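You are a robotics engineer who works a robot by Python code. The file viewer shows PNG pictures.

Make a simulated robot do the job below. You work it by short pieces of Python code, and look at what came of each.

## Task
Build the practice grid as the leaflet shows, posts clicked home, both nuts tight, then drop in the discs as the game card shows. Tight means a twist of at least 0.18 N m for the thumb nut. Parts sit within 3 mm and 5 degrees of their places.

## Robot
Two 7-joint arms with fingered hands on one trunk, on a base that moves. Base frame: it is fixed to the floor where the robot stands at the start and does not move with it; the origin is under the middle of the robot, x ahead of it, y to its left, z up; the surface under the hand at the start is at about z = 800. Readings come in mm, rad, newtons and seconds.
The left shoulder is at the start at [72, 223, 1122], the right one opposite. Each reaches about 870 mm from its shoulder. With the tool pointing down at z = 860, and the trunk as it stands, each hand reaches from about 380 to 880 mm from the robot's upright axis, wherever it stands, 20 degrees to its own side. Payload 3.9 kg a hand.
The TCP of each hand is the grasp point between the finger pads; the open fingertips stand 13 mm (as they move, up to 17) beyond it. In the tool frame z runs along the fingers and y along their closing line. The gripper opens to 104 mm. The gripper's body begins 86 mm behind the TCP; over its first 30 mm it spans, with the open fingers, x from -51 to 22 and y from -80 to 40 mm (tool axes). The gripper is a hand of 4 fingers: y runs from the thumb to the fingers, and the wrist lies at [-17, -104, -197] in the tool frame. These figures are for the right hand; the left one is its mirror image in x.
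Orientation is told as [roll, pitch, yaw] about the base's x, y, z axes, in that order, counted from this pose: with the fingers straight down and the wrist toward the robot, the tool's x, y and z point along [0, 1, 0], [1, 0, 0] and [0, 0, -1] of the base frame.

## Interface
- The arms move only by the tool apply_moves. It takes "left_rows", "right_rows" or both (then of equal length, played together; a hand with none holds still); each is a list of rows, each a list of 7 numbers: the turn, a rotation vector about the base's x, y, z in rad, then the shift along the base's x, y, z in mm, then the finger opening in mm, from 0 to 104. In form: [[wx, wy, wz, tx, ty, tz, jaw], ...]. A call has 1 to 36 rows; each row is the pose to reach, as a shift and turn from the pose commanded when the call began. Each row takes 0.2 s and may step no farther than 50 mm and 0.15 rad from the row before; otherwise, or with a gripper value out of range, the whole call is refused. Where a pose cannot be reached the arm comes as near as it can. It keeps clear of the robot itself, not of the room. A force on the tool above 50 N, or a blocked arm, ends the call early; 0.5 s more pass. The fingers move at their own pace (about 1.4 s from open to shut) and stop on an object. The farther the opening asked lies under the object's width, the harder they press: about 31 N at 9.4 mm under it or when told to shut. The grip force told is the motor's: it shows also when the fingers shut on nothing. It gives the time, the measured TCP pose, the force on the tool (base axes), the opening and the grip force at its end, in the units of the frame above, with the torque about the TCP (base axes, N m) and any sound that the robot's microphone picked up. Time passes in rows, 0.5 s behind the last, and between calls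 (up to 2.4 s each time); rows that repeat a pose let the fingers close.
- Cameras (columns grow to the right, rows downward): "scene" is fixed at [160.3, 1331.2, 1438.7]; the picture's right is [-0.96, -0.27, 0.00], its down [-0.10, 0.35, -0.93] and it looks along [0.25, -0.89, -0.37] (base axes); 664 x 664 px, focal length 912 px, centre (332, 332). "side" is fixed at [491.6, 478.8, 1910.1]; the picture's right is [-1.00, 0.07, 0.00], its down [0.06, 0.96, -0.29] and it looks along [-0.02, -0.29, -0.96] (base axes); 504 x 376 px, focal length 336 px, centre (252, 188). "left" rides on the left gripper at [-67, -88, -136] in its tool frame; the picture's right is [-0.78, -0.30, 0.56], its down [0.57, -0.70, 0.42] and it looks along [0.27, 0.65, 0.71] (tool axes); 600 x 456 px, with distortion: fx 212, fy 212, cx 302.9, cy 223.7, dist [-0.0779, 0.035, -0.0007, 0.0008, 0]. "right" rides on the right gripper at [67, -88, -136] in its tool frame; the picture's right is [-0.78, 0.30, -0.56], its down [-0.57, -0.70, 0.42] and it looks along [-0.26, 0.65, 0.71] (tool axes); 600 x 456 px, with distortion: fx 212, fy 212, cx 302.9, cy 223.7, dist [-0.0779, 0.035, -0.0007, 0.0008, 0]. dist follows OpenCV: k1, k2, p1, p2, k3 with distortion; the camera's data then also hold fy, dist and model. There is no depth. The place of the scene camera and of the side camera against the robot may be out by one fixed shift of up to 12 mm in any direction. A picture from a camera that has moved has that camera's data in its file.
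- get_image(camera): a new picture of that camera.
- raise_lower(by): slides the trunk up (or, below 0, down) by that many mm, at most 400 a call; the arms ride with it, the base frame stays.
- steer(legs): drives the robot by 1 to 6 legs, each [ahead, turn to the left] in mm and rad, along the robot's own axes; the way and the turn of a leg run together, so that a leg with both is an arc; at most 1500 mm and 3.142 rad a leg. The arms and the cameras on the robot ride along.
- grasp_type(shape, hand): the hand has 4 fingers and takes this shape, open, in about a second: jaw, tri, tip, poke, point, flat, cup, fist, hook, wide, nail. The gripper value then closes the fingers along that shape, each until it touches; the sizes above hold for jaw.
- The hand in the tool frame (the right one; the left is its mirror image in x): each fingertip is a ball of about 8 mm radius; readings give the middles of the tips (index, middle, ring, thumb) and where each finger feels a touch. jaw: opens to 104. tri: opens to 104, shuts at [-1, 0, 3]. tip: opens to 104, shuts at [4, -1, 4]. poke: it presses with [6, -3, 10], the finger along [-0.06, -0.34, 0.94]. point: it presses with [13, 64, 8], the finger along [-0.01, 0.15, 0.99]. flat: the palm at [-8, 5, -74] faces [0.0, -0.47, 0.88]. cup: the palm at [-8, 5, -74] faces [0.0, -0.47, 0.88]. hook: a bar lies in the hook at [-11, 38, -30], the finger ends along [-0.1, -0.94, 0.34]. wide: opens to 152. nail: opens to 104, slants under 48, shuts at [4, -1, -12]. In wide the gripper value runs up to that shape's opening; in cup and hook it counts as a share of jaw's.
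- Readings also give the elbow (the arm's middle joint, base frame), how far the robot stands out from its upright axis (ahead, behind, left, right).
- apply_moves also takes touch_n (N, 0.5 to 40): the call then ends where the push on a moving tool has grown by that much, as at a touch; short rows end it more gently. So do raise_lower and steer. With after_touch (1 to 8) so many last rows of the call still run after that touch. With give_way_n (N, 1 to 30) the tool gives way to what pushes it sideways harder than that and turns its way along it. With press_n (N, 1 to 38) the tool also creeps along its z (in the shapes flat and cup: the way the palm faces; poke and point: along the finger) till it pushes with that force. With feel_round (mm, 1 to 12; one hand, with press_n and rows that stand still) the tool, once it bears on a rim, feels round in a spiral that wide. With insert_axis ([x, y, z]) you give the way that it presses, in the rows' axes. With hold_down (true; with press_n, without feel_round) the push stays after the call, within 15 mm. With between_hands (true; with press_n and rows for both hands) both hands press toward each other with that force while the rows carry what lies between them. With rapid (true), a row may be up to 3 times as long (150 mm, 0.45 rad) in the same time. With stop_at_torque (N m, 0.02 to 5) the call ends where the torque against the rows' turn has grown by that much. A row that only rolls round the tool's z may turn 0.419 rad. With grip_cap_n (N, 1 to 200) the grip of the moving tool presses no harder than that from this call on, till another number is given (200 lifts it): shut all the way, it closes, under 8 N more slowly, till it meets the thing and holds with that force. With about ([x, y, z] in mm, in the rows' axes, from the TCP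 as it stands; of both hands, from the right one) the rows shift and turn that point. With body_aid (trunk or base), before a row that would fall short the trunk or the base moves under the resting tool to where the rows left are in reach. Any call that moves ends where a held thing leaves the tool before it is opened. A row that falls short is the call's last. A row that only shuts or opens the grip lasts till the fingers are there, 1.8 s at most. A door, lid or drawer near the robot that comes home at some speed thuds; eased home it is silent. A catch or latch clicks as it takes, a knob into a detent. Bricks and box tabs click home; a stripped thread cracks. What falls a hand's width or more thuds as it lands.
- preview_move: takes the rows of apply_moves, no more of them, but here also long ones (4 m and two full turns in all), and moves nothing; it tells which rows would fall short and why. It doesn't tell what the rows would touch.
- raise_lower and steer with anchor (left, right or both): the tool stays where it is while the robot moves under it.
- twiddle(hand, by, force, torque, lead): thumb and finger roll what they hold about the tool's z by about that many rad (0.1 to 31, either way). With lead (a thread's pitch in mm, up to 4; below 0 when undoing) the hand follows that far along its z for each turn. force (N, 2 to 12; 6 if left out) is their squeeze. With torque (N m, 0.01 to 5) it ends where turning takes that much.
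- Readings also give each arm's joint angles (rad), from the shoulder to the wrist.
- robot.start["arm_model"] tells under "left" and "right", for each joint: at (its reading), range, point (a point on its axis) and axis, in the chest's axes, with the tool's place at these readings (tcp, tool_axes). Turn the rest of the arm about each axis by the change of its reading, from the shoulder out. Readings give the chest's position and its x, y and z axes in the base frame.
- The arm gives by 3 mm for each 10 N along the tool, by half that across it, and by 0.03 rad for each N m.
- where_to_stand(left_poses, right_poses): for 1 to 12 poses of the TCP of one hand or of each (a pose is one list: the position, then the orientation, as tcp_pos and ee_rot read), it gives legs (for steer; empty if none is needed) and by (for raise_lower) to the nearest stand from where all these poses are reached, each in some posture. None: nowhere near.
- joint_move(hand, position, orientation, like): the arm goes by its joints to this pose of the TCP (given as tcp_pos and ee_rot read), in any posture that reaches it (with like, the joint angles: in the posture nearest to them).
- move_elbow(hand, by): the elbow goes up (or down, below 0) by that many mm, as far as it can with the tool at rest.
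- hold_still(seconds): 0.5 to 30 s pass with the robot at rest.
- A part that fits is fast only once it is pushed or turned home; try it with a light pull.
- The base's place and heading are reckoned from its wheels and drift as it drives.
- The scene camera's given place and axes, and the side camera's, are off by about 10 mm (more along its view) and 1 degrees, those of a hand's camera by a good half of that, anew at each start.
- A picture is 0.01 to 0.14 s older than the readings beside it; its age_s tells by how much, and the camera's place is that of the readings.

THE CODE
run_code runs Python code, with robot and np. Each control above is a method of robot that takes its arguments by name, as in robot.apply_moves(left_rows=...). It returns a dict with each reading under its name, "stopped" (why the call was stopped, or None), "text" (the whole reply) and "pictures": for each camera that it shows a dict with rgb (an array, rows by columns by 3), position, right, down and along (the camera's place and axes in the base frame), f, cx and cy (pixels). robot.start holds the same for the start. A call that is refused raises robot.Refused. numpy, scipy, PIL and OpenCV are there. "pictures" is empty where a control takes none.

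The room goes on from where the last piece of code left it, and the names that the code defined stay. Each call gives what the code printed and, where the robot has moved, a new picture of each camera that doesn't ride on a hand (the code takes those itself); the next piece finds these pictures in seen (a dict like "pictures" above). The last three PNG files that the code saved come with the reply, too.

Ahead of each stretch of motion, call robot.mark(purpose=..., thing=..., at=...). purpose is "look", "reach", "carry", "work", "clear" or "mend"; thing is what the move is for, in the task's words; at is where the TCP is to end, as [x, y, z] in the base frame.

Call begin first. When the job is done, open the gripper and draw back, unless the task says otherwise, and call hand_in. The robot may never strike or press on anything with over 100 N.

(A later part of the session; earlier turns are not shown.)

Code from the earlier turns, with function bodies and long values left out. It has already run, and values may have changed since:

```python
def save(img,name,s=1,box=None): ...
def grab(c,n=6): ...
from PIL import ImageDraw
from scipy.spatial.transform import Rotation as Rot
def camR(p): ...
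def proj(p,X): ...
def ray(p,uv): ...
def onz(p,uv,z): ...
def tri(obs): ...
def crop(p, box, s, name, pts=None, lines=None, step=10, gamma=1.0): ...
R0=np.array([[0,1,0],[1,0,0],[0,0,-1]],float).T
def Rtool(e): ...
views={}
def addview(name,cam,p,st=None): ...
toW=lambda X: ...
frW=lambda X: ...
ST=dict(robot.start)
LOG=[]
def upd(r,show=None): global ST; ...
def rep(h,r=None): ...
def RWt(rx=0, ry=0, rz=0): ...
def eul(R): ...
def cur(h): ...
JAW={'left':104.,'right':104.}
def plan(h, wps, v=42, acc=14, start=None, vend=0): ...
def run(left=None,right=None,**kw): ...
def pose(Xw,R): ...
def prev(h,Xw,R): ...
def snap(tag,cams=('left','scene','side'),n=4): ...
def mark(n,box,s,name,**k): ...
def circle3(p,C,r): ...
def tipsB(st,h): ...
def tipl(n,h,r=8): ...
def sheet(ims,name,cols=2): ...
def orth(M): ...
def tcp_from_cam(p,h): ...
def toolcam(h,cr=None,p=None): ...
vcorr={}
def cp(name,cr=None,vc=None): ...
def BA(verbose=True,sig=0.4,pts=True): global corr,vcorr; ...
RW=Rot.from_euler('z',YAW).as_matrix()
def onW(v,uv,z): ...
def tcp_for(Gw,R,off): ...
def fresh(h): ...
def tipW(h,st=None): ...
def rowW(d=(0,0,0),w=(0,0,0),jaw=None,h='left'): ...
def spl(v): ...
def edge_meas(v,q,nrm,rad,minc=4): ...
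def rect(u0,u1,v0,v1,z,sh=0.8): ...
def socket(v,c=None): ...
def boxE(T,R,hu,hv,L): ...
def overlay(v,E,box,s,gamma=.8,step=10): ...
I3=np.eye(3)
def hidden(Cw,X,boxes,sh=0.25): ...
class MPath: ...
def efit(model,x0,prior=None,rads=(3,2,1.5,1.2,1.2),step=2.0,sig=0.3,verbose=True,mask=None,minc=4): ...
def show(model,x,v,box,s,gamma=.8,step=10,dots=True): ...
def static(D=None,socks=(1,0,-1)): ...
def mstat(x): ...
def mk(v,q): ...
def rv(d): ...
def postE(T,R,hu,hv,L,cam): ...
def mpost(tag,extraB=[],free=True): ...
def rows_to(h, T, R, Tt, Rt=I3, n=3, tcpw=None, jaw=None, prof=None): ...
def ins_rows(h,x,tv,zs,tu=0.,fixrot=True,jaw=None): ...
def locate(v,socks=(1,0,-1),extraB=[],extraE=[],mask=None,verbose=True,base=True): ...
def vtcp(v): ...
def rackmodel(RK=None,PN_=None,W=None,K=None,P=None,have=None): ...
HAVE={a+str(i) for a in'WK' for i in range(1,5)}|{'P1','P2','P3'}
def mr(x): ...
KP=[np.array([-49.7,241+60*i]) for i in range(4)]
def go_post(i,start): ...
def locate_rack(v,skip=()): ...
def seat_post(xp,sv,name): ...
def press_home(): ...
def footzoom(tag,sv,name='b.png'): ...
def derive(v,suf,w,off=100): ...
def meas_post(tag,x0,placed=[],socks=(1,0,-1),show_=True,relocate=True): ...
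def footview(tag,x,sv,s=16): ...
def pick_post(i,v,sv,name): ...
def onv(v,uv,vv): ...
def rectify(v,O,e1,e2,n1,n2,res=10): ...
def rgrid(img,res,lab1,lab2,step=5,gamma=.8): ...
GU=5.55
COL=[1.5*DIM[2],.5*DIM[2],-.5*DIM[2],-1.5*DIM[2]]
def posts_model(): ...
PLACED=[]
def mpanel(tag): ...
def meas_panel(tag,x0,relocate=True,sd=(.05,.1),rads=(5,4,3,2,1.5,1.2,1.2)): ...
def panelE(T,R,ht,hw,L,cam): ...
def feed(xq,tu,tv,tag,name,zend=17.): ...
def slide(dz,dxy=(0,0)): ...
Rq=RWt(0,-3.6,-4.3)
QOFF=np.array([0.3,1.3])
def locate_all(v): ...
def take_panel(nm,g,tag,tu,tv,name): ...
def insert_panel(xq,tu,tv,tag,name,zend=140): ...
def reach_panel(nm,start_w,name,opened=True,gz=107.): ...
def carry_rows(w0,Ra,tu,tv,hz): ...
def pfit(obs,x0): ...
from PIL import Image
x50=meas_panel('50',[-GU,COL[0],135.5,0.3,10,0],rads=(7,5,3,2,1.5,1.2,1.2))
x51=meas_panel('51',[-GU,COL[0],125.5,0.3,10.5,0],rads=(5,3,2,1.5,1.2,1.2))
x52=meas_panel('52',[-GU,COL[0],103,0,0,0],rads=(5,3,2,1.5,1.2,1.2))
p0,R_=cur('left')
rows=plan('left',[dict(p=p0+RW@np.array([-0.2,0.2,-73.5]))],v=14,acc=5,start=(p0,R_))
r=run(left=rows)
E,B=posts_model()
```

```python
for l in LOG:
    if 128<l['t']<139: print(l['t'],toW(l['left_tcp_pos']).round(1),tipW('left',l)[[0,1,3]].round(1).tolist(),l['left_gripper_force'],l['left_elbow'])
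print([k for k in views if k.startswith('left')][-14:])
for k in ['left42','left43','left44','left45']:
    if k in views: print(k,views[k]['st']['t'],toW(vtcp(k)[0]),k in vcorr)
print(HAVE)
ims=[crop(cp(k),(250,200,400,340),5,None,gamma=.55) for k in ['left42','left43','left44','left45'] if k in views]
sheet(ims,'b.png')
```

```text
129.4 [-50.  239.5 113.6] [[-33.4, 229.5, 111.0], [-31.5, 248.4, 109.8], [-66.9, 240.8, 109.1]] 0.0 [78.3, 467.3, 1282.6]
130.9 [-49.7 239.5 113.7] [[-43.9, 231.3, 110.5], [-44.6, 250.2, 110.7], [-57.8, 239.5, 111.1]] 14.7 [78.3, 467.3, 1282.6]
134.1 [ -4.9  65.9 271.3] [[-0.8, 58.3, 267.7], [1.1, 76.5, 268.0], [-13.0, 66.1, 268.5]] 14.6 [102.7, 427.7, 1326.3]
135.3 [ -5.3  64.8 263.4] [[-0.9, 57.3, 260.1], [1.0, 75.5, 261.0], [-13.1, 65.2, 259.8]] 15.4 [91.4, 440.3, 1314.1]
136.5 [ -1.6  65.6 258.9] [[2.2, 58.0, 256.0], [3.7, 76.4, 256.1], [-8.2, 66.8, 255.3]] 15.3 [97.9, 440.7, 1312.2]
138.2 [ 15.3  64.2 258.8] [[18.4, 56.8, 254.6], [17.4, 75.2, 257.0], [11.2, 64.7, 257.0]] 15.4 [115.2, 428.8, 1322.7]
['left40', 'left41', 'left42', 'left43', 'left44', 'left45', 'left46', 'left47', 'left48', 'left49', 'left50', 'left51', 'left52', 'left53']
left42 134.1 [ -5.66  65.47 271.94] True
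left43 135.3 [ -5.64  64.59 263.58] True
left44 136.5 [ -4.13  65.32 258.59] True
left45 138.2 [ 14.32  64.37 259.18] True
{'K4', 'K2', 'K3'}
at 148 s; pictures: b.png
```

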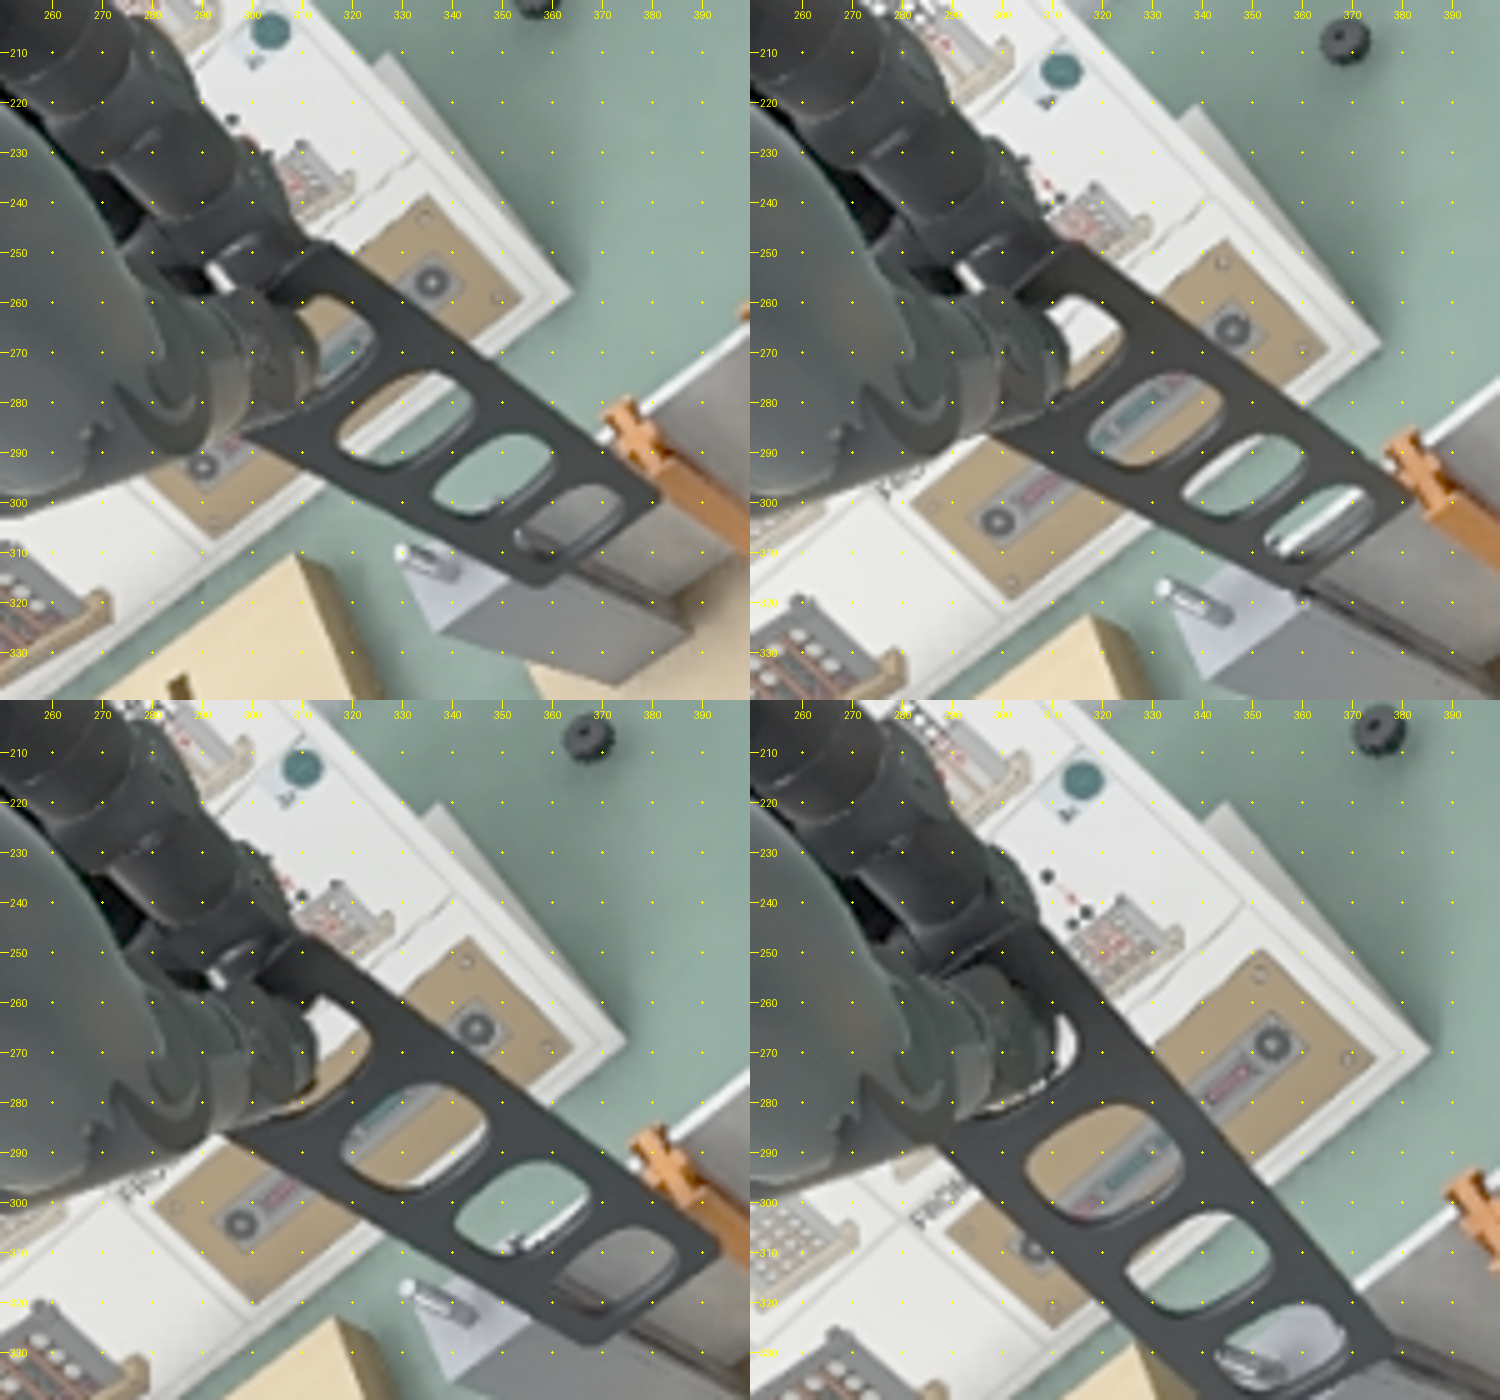

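```python
def kE(T,R=I3,L=130,hw=18.9):
    c=lambda a,b,z:T+R@np.array([a,b,z]); E=[(c(-1.5,-hw,L),c(-1.5,hw,L)),(c(1.5,-hw,L),c(1.5,hw,L)),(c(-1.5,hw,30),c(-1.5,hw,L)),(c(-1.5,-hw,30),c(-1.5,-hw,L))]
    for zc in(48,80,112):
        E+=[(c(-1.5,-5,zc+13),c(-1.5,5,zc+13)),(c(-1.5,-5,zc-13),c(-1.5,5,zc-13))]
    return E
E=sum([kE(np.r_[KP[i][:2],-17.2]) for i in (1,2,3)],[])
q=proj(cp('scene53'),frW([(-49.7,301,112),(-49.7,421,112)])); print(q)
a=overlay('scene53',E,(160,410,255,520),9,gamma=.6)
a2=crop(cp('scene53'),(160,410,255,520),9,None,gamma=.6)
sheet([a,a2],'a.png')
q=proj(cp('left41'),frW([(-49.7,241,112),(-49.7,301,112)])); print(q,views['left41']['st']['t'])
E=sum([kE(np.r_[KP[i][:2],-17.2]) for i in (0,1,2,3)],[])
sheet([overlay('left41',E,(180,220,380,440),4,gamma=.6),crop(cp('left41'),(180,220,380,440),4,None,gamma=.6)],'b.png')
for n in ['x42','x43','x44']:
    if n in globals():
        x=globals()[n]; v='left'+n[1:]; st=views[v]['st']; off=toW(vtcp(v)[0])-toW(st['left_tcp_pos'])
        print(n,x[:6],((tipW('left',st)+off-x[:3])@rv(x[3:6]))[[0,1,3]].round(1).tolist())
```

```text
[[236.33 424.4 ]
 [177.99 473.11]]
[[298.32 262.55]
 [248.14 302.56]] 130.9
at 148 s; pictures: a.png, b.png
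```

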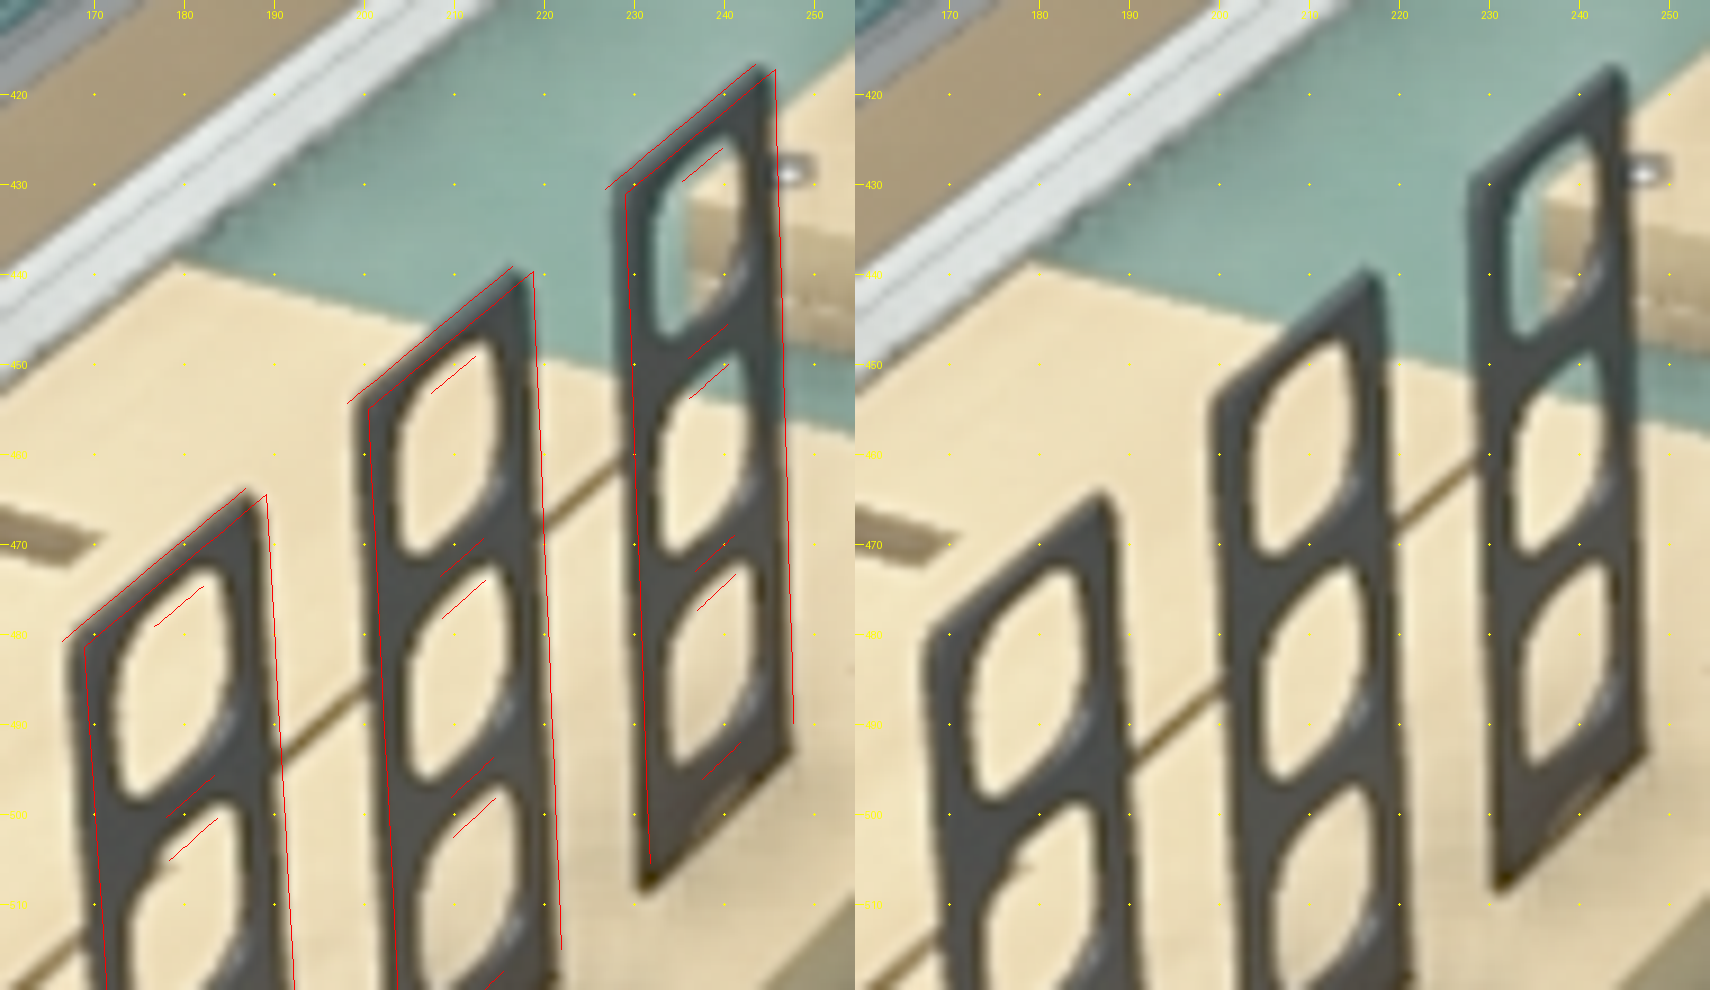

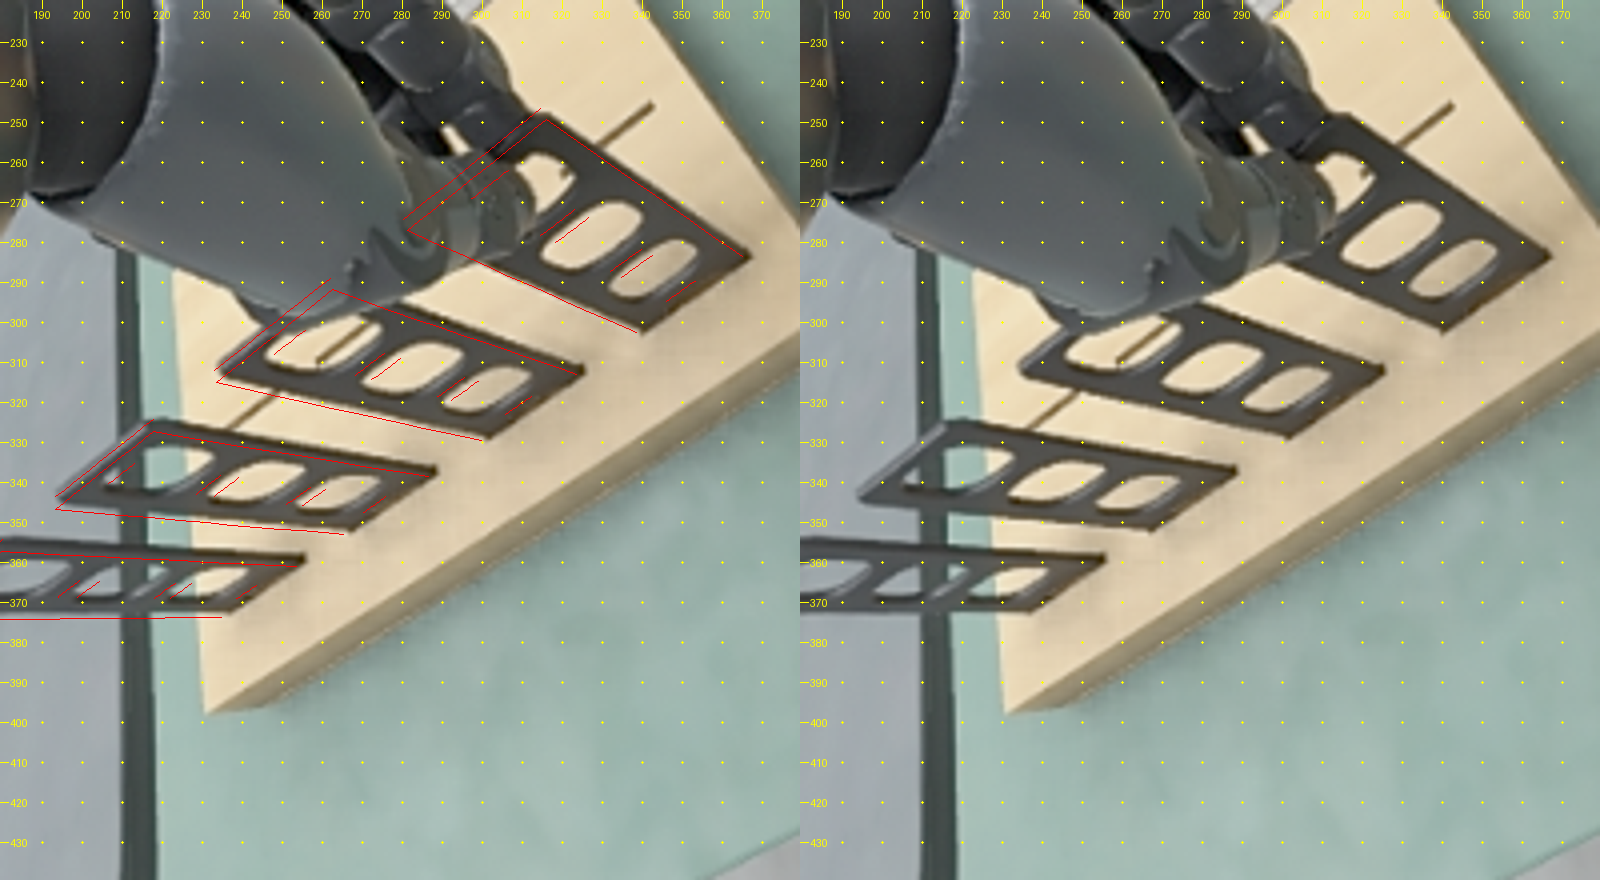

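```python
def onpanel(v,x,uv,a=-1.5):
    p=cp(v); o=toW(p['position']); d=ray(p,uv); d=d[1] if isinstance(d,tuple) else d; d=np.array(d).reshape(3)@RW
    R=rv(x[3:6]); ol=(o-x[:3])@R; dl=d@R; t=(a-ol[0])/dl[0]; return ol+t*dl
def prect(v,x,s=8,a=-1.5,zr=(-5,140),vr=(-26,26),gamma=.55):
    import cv2
    zz=np.arange(zr[1],zr[0],-1/s); vv=np.arange(vr[1],vr[0],-1/s); V,Z=np.meshgrid(vv,zz)
    P=np.c_[np.full(V.size,a),V.ravel(),Z.ravel()]@rv(x[3:6]).T+x[:3]; q=proj(cp(v),frW(P)).astype(np.float32)
    im=cv2.remap(cp(v)['rgb'],q[:,0].reshape(V.shape),q[:,1].reshape(V.shape),cv2.INTER_CUBIC); im=Image.fromarray((255*(im/255.)**gamma).astype(np.uint8)); d=ImageDraw.Draw(im)
    for z in range(0,zr[1],5):
        Y=(zr[1]-z)*s; d.line([(0,Y),(14,Y)],fill=(255,255,0)); d.text((16,Y-5),str(z),fill=(255,255,0)); d.line([(vr[1]*s-3,Y),(vr[1]*s+3,Y)],fill=(255,0,0))
    return im
x42=meas_panel('42',[-13,66,144.5,0,4,0],relocate=False,rads=(8,6,4,3,2,1.5,1.2,1.2))
st=views['left42']['st']; a,Ra=vtcp('left42')
print('tcp in panel',(toW(a)-x42[:3])@rv(x42[3:6]))
print('tips',[((toW(a+Ra@np.array(t))-x42[:3])@rv(x42[3:6])).round(1).tolist() for t in st['left_fingertips']])
print('touch',[((toW(a+Ra@np.array(t))-x42[:3])@rv(x42[3:6])).round(1).tolist() for t in st['left_touch'] if t])
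xk=lambda i:np.r_[KP[i][:2],-17.2,0,0,0]
sheet([prect('left50',x50,7),prect('left42',x42,7),prect('scene53',xk(1),7),prect('scene53',xk(2),7)],'b.png',cols=4)
locate_all('left41')
```

```text
left42 n 73 mad 0.08 {}
scene42 n 73 mad 0.1 {}
panel [-20.33  63.22 145.76  -1.5    6.35   0.64   1.5   18.83 130.  ] sd [0.09 0.09 0.24 0.08 0.1  0.19]
tcp in panel [  0.62  -1.15 127.03]
tips [[5.0, -8.7, 123.7], [7.0, 9.5, 124.6], [-12.1, 28.1, 189.4], [-7.2, -0.8, 123.4]]
touch [[0.6, -9.3, 125.9], [1.7, 10.5, 125.5], [-1.6, 0.2, 126.0]]
left41 score 381 of 542, mad 0.17 corr [ 2.12 -0.67  3.59 -0.14  0.82  0.56] tcp [-50.47 240.39 112.64]
at 148 s; pictures: a.png, b.png
```

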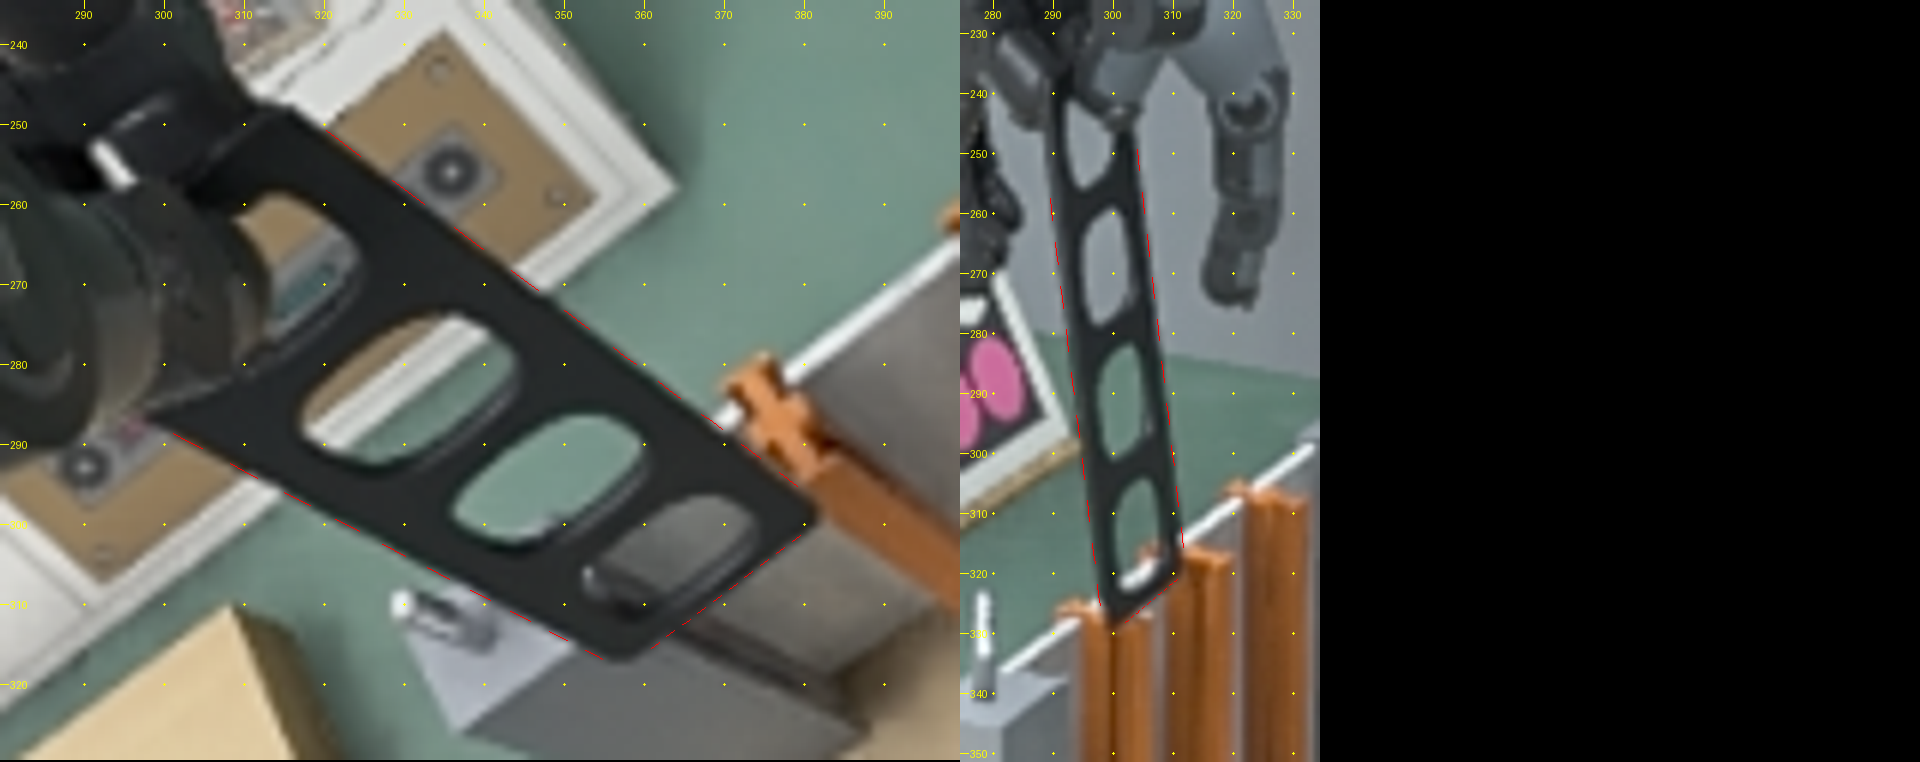

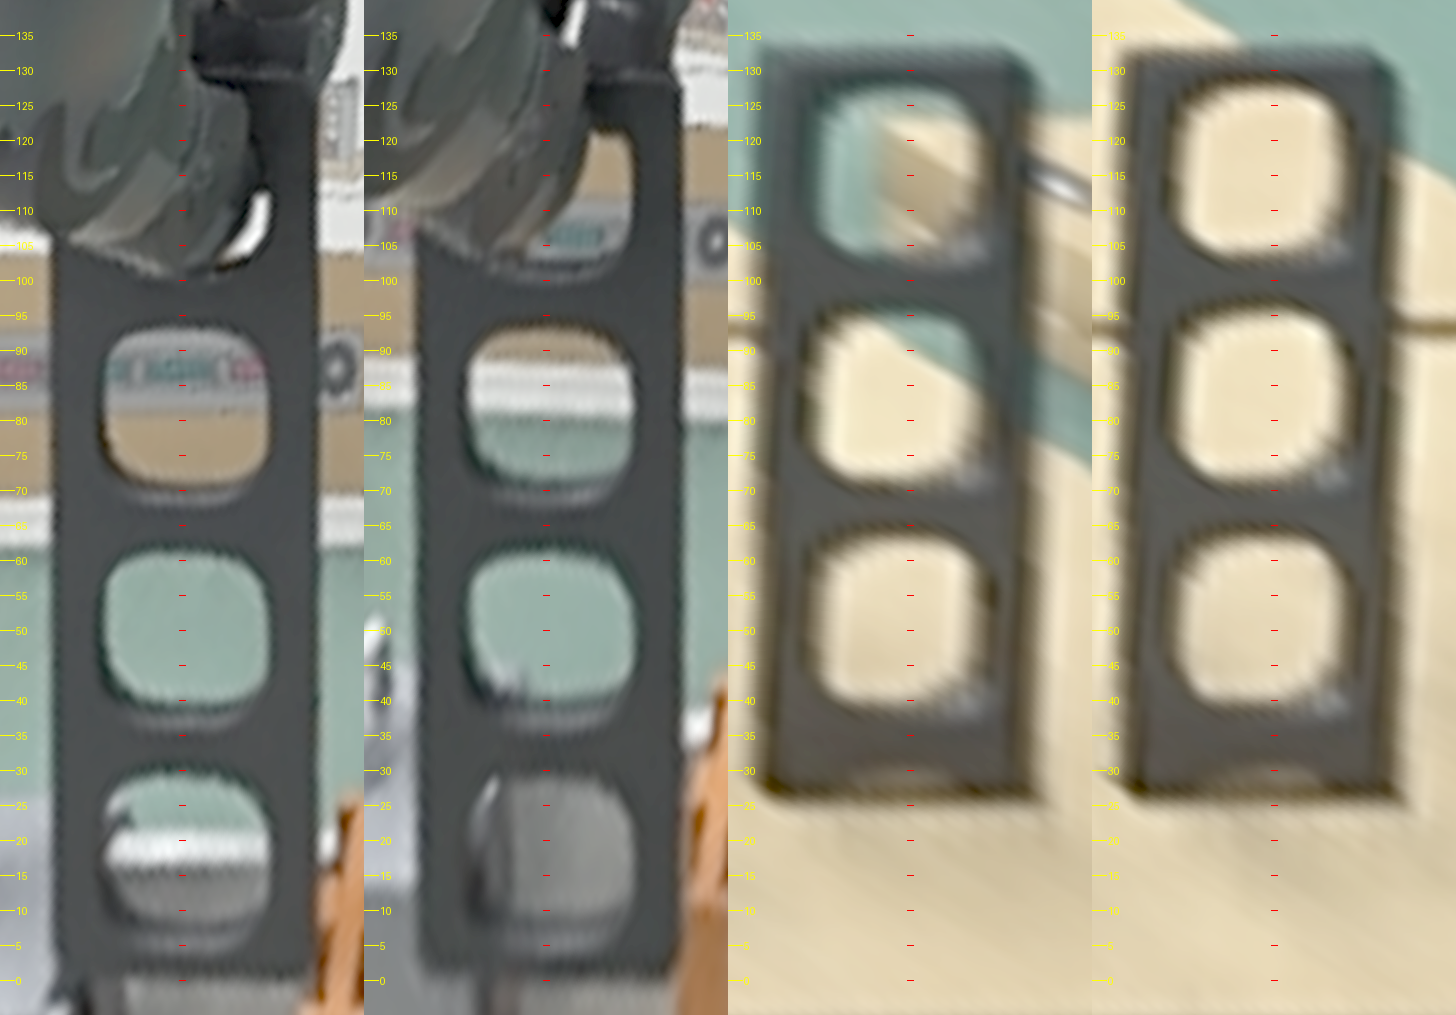

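```python
def kE2(T,R=I3,L=129,hw=18.9,cam='left'):
    c=lambda a,b,z:T+R@np.array([a,b,z]); E=[(c(1.5,-hw+4,L),c(1.5,hw-4,L))]
    if cam=='scene': E+=[(c(1.5,hw,35),c(1.5,hw,L-5)),(c(-1.5,-hw,35),c(-1.5,-hw,L-5))]
    else: E+=[(c(-1.5,hw,35),c(-1.5,hw,L-5)),(c(1.5,-hw,35),c(1.5,-hw,L-5))]
    for zc in(48.5,80.5,112.5): E+=[(c(-1.5,-4,zc+13),c(-1.5,4,zc+13))]
    return E
for i in (1,2,3):
    def m(x):
        vs=['left41','scene53']; return {v:cp(v) for v in vs},[(v,A,B) for v in vs for A,B in kE2(x[:3],rv([x[3],x[4],0]),cam=views[v]['cam'])],[]
    x0=np.r_[KP[i][:2]+[.7,0],-16,0,0]
    x=efit(m,x0,prior=lambda x:(x-x0)/[3,3,3,.5,.5],rads=(2.5,2,1.5,1.2)); print(i,x,'top',x[:3]+rv([x[3],x[4],0])@[0,0,129],efit.sd)
print(KP)
```

```text
left41 n 30 mad 0.09 {}
scene53 n 79 mad 0.2 {}
1 [-50.17 301.02 -15.94   0.21   0.23] top [-49.66 300.55 113.06] [0.16 0.23 0.17 0.19 0.12]
left41 n 82 mad 0.13 {5: -0.4}
scene53 n 82 mad 0.25 {}
2 [-49.85 361.02 -15.89  -0.07  -0.02] top [-49.9  361.18 113.11] [0.12 0.19 0.12 0.13 0.08]
left41 n 82 mad 0.19 {4: -0.4, 5: -0.5}
scene53 n 85 mad 0.22 {11: 0.4}
3 [-49.74 421.11 -15.88  -0.11  -0.03] top [-49.8  421.36 113.12] [0.12 0.2  0.12 0.14 0.08]
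[array([-49.7, 241. ]), array([-49.7, 301. ]), array([-49.7, 361. ]), array([-49.7, 421. ])]
at 148 s; pictures: none, as the robot has not moved
```

```python
PLACED.append((np.array([-GU,COL[0],0]),I3,1.5,19.2,129.))
def reach_black(nm,start_w,name,gz=114.2,pre=(10,20,20)):
    c=KP[int(nm[1])-1]; g=np.r_[c-QOFF,gz]
    w0=np.array(start_w,float); start=(frW(w0),cur('left')[1]); pre=[rowW(jaw=j) for j in pre]; JAW['left']=pre[-1][6]
    gc=g-[0,1.0,-0.8]
    b=plan('left',[dict(p=frW(w0+[0,0,42]),r=22,v=24),dict(p=frW((0.5*(w0[0]+g[0]),max(150,w0[1]+90),187)),R=Rq,r=50,jaw=16),dict(p=frW(gc+[0,0,42]),r=32),dict(p=frW(gc),v=16)],v=44,acc=12,start=start)
    robot.mark(purpose='reach',thing=name,at=frW(g).tolist())
    r=run(left=pre+b+[b[-1]]); return g
g=reach_black('K2',(-2.1,64,145),'second black window panel')
snap('54'); locate_all('left54'); print(g,ST['left_joint angles'],ST['left_elbow'])
a,Ra=vtcp('left54'); print(np.degrees(Rot.from_matrix(RW.T@Ra@R0.T).as_euler('xyz')))
sheet([crop(cp('left54'),(230,200,480,365),4,None,gamma=.6),crop(cp('scene54'),(215,305,345,445),5,None,gamma=.6)],'b.png')
```

```text
t 152.7 stopped: None | left W [-48.3 299.6 113.3] rot [ 0.11 -3.72 -4.  ] F [ 0.6  0.3 -0.6] T [ 0.01 -0.06  0.02] open 15.0 grip 0.1
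   tips [[-8.2, 16.0, 3.5], [10.9, 16.4, 3.7], [30.3, -6.3, -53.7], [0.9, -16.8, 3.3]] {"left joints allow a turn about the tool's z of": [3.142, 0.0]}
left54 score 347 of 493, mad 0.17 corr [-0.12  0.95  2.71  0.5   0.73  0.44] tcp [-48.85 300.32 113.  ]
[-50.  299.7 114.2] [0.387, 2.112, -0.682, 2.07, 1.936, -0.415, 0.016] [81.0, 479.8, 1260.2]
[-0.07 -3.72 -3.92]
at 153 s; pictures: scene, side, b.png
```

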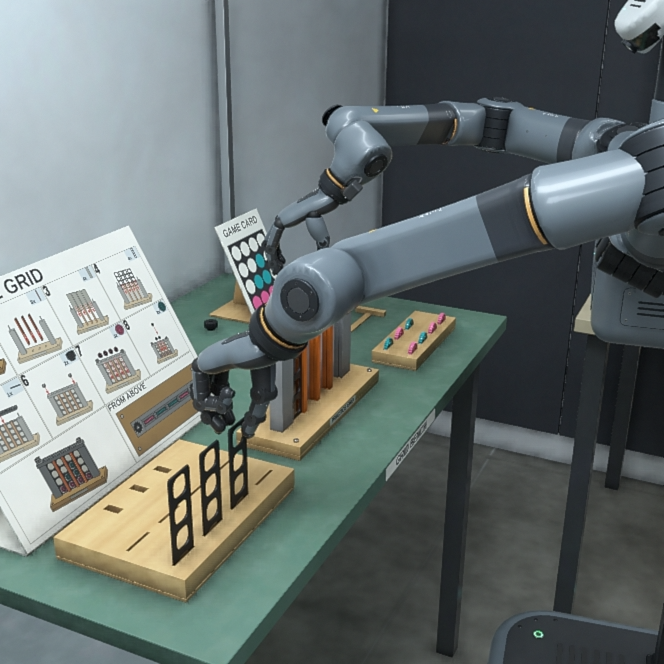

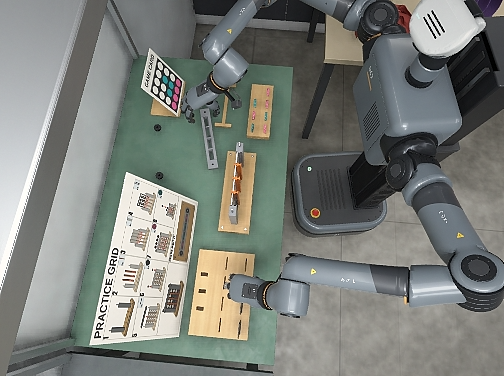

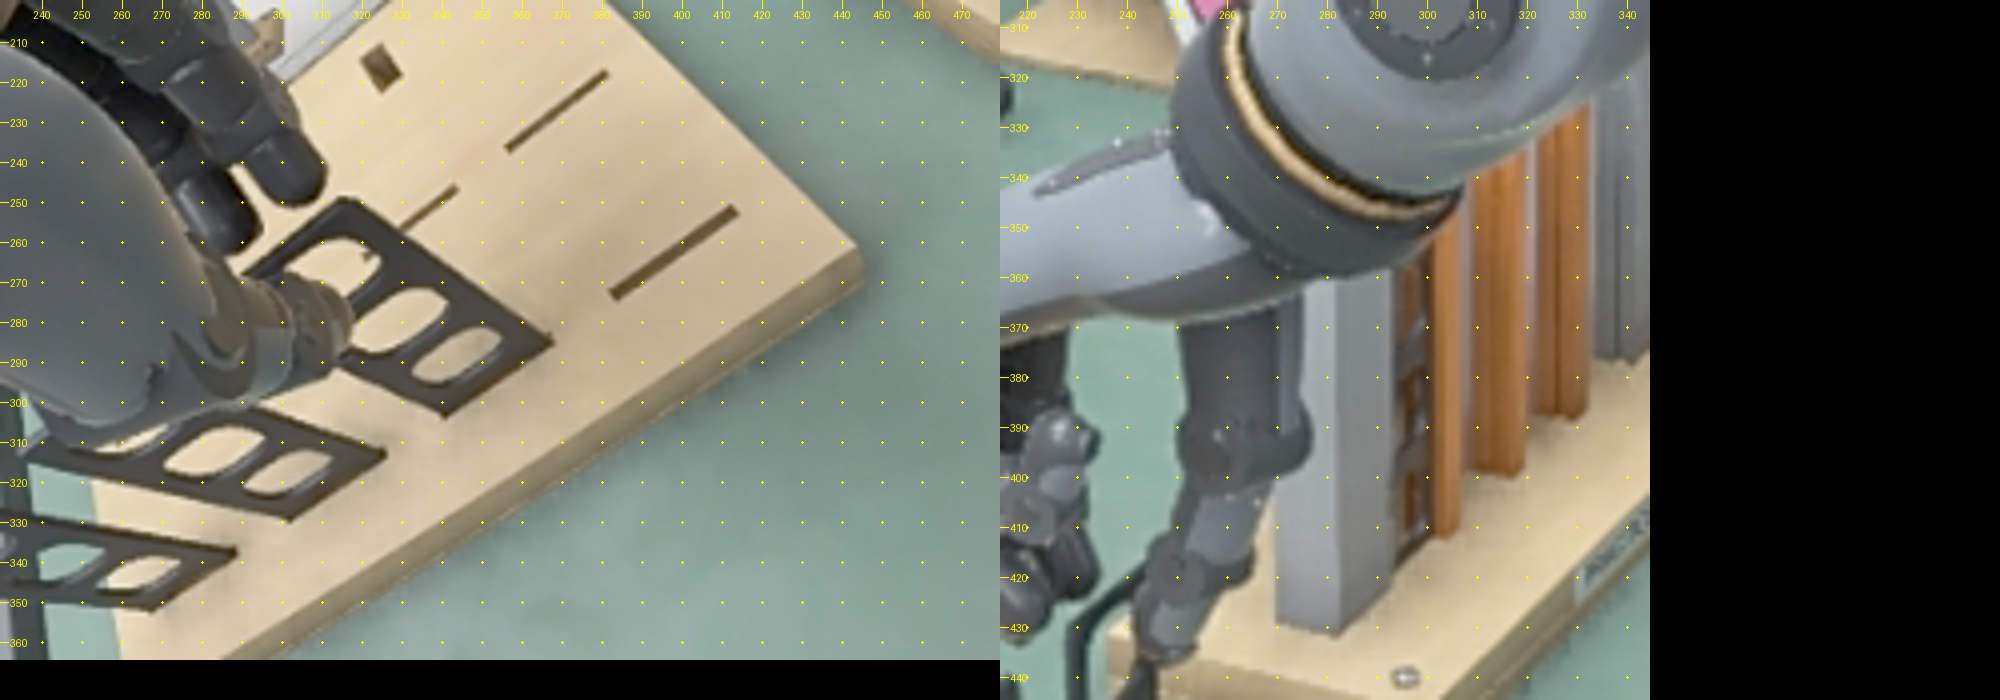

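```python
d=np.array([-1.1,-0.5,1.5])
r=run(left=[rowW(d,jaw=13),rowW(d,jaw=0)],grip_cap_n=9)
snap('55',('left',)); locate_all('left55'); a,Ra=vtcp('left55')
print('tips',[toW(a+Ra@np.array(t)).round(1).tolist() for t in r['left_fingertips']])
print('touch',[toW(a+Ra@np.array(t)).round(1).tolist() for t in r.get('left_touch',[]) if t])
sheet([overlay('left55',kE2(np.array([-49.7,301,-15.9])),(270,225,380,315),9,gamma=.55)],'b.png',cols=1)
```

```text
t 153.9 stopped: None | left W [-49.3 299.2 115.4] rot [ 0.11 -3.72 -4.  ] F [-0.3  0.  -0.5] T [0.03 0.   0.01] open 0.0 grip 9.0
   tips [[-6.9, 6.1, 4.2], [10.6, 4.5, 4.1], [29.9, -6.4, -55.8], [0.4, -9.9, 4.0]] {'left_touch': [[-7.6, 0.2, 3.4], [11.8, -1.2, 3.4], None, [1.3, -3.3, 3.3]], "left joints allow a turn about the tool's z of": [3.142, 0.0]}
left55 score 317 of 495, mad 0.20 corr [2.18 2.01 1.73 1.06 0.63 0.65] tcp [-49.47 299.76 114.71]
tips [[-43.6, 292.4, 110.9], [-44.0, 310.0, 110.9], [-57.4, 330.3, 170.0], [-59.0, 300.8, 110.1]]
touch [[-49.6, 292.1, 111.3], [-49.7, 311.6, 111.2], [-52.5, 301.3, 111.2]]
at 154 s; pictures: scene, side, b.png
```

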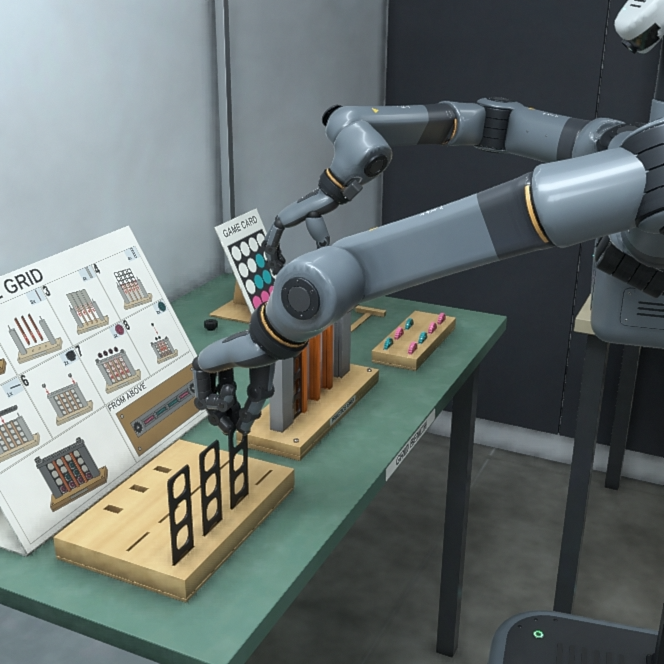

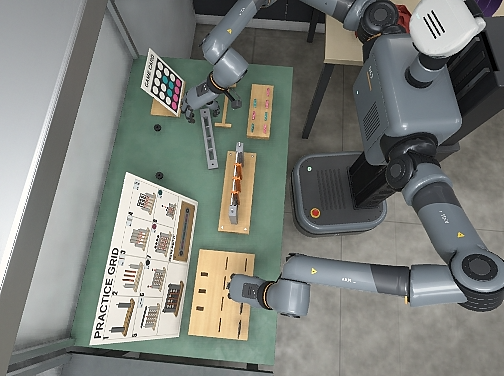

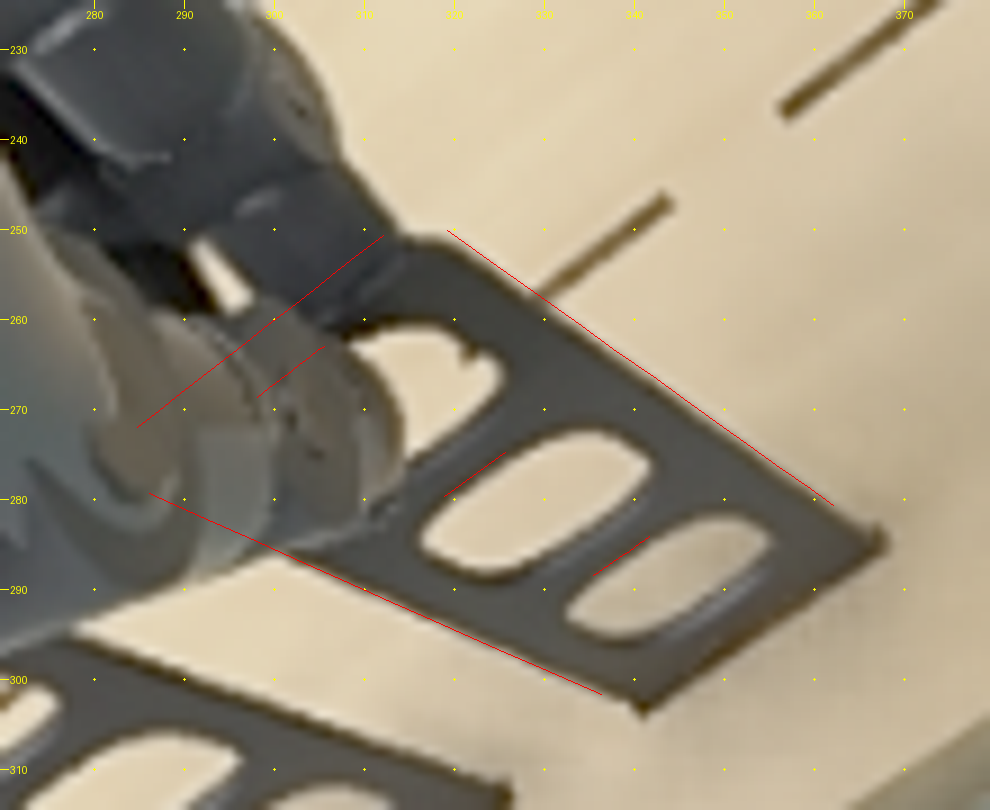

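```python
HAVE.discard('K2'); w0=toW(a); hz=w0[2]+15.9
rows,end=carry_rows(w0,Ra,-GU,COL[1],hz)
robot.mark(purpose='carry',thing='second black window panel',at=frW((end[0],end[1],144)).tolist())
r=run(left=rows+[rows[-1]]*2); print(end,r['left_joint angles'],r['left_elbow'])
snap('56')
x56=meas_panel('56',[-GU-3,COL[1],139,0,1.5,0],rads=(9,7,5,3,2,1.5,1.2,1.2))
def inhand(tag,x):
    st=views['left'+tag]['st']; a,Ra=vtcp('left'+tag); R=rv(x[3:6])
    print('tcp in panel',(toW(a)-x[:3])@R,'touch',[((toW(a+Ra@np.array(t))-x[:3])@R).round(1).tolist() for t in st.get('left_touch',[]) if t])
inhand('56',x56)
```

```text
t 157.5 stopped: None | left W [ -9.4  19.  269.5] rot [-0.06 -4.24 -5.77] F [ 0.5  0.2 -0.1] T [-0.02 -0.02  0.01] open 0.0 grip 8.8
   tips [[-7.0, 5.1, 3.9], [10.6, 4.5, 4.1], [30.5, -5.1, -63.9], [0.2, -9.7, 2.8]] {'left_mean force': [-0.13, -0.77, -0.12], 'left_touch': [[-7.0, -0.6, 4.5], [12.0, -0.2, 3.3], None, [0.8, -3.8, 3.5]], 'right_mean force': [-0.11, 0.11, 0.29], "left joints allow a turn about the tool's z of": [1.745, -1.222]}
[ -6.35  22.08 269.61] [-0.14, 2.377, 0.511, 2.302, 1.791, -0.695, 0.909] [114.0, 412.7, 1332.1]
left56 score 241 of 308, mad 0.10 corr [-0.33  2.73  2.75  1.25 -0.72 -0.68] tcp [ -9.34  18.77 271.3 ]
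left56 n 63 mad 0.1 {}
scene56 n 66 mad 0.19 {5: 0.5}
panel [-13.19  22.92 137.61   0.88   2.54   6.35   1.43  18.43 130.  ] sd [0.11 0.1  0.36 0.09 0.12 0.24]
tcp in panel [ -2.43  -2.16 133.77] touch [[-3.9, -9.1, 129.3], [0.3, 9.5, 130.3], [-5.5, -0.7, 129.8]]
at 158 s; pictures: scene, side, a.png
```

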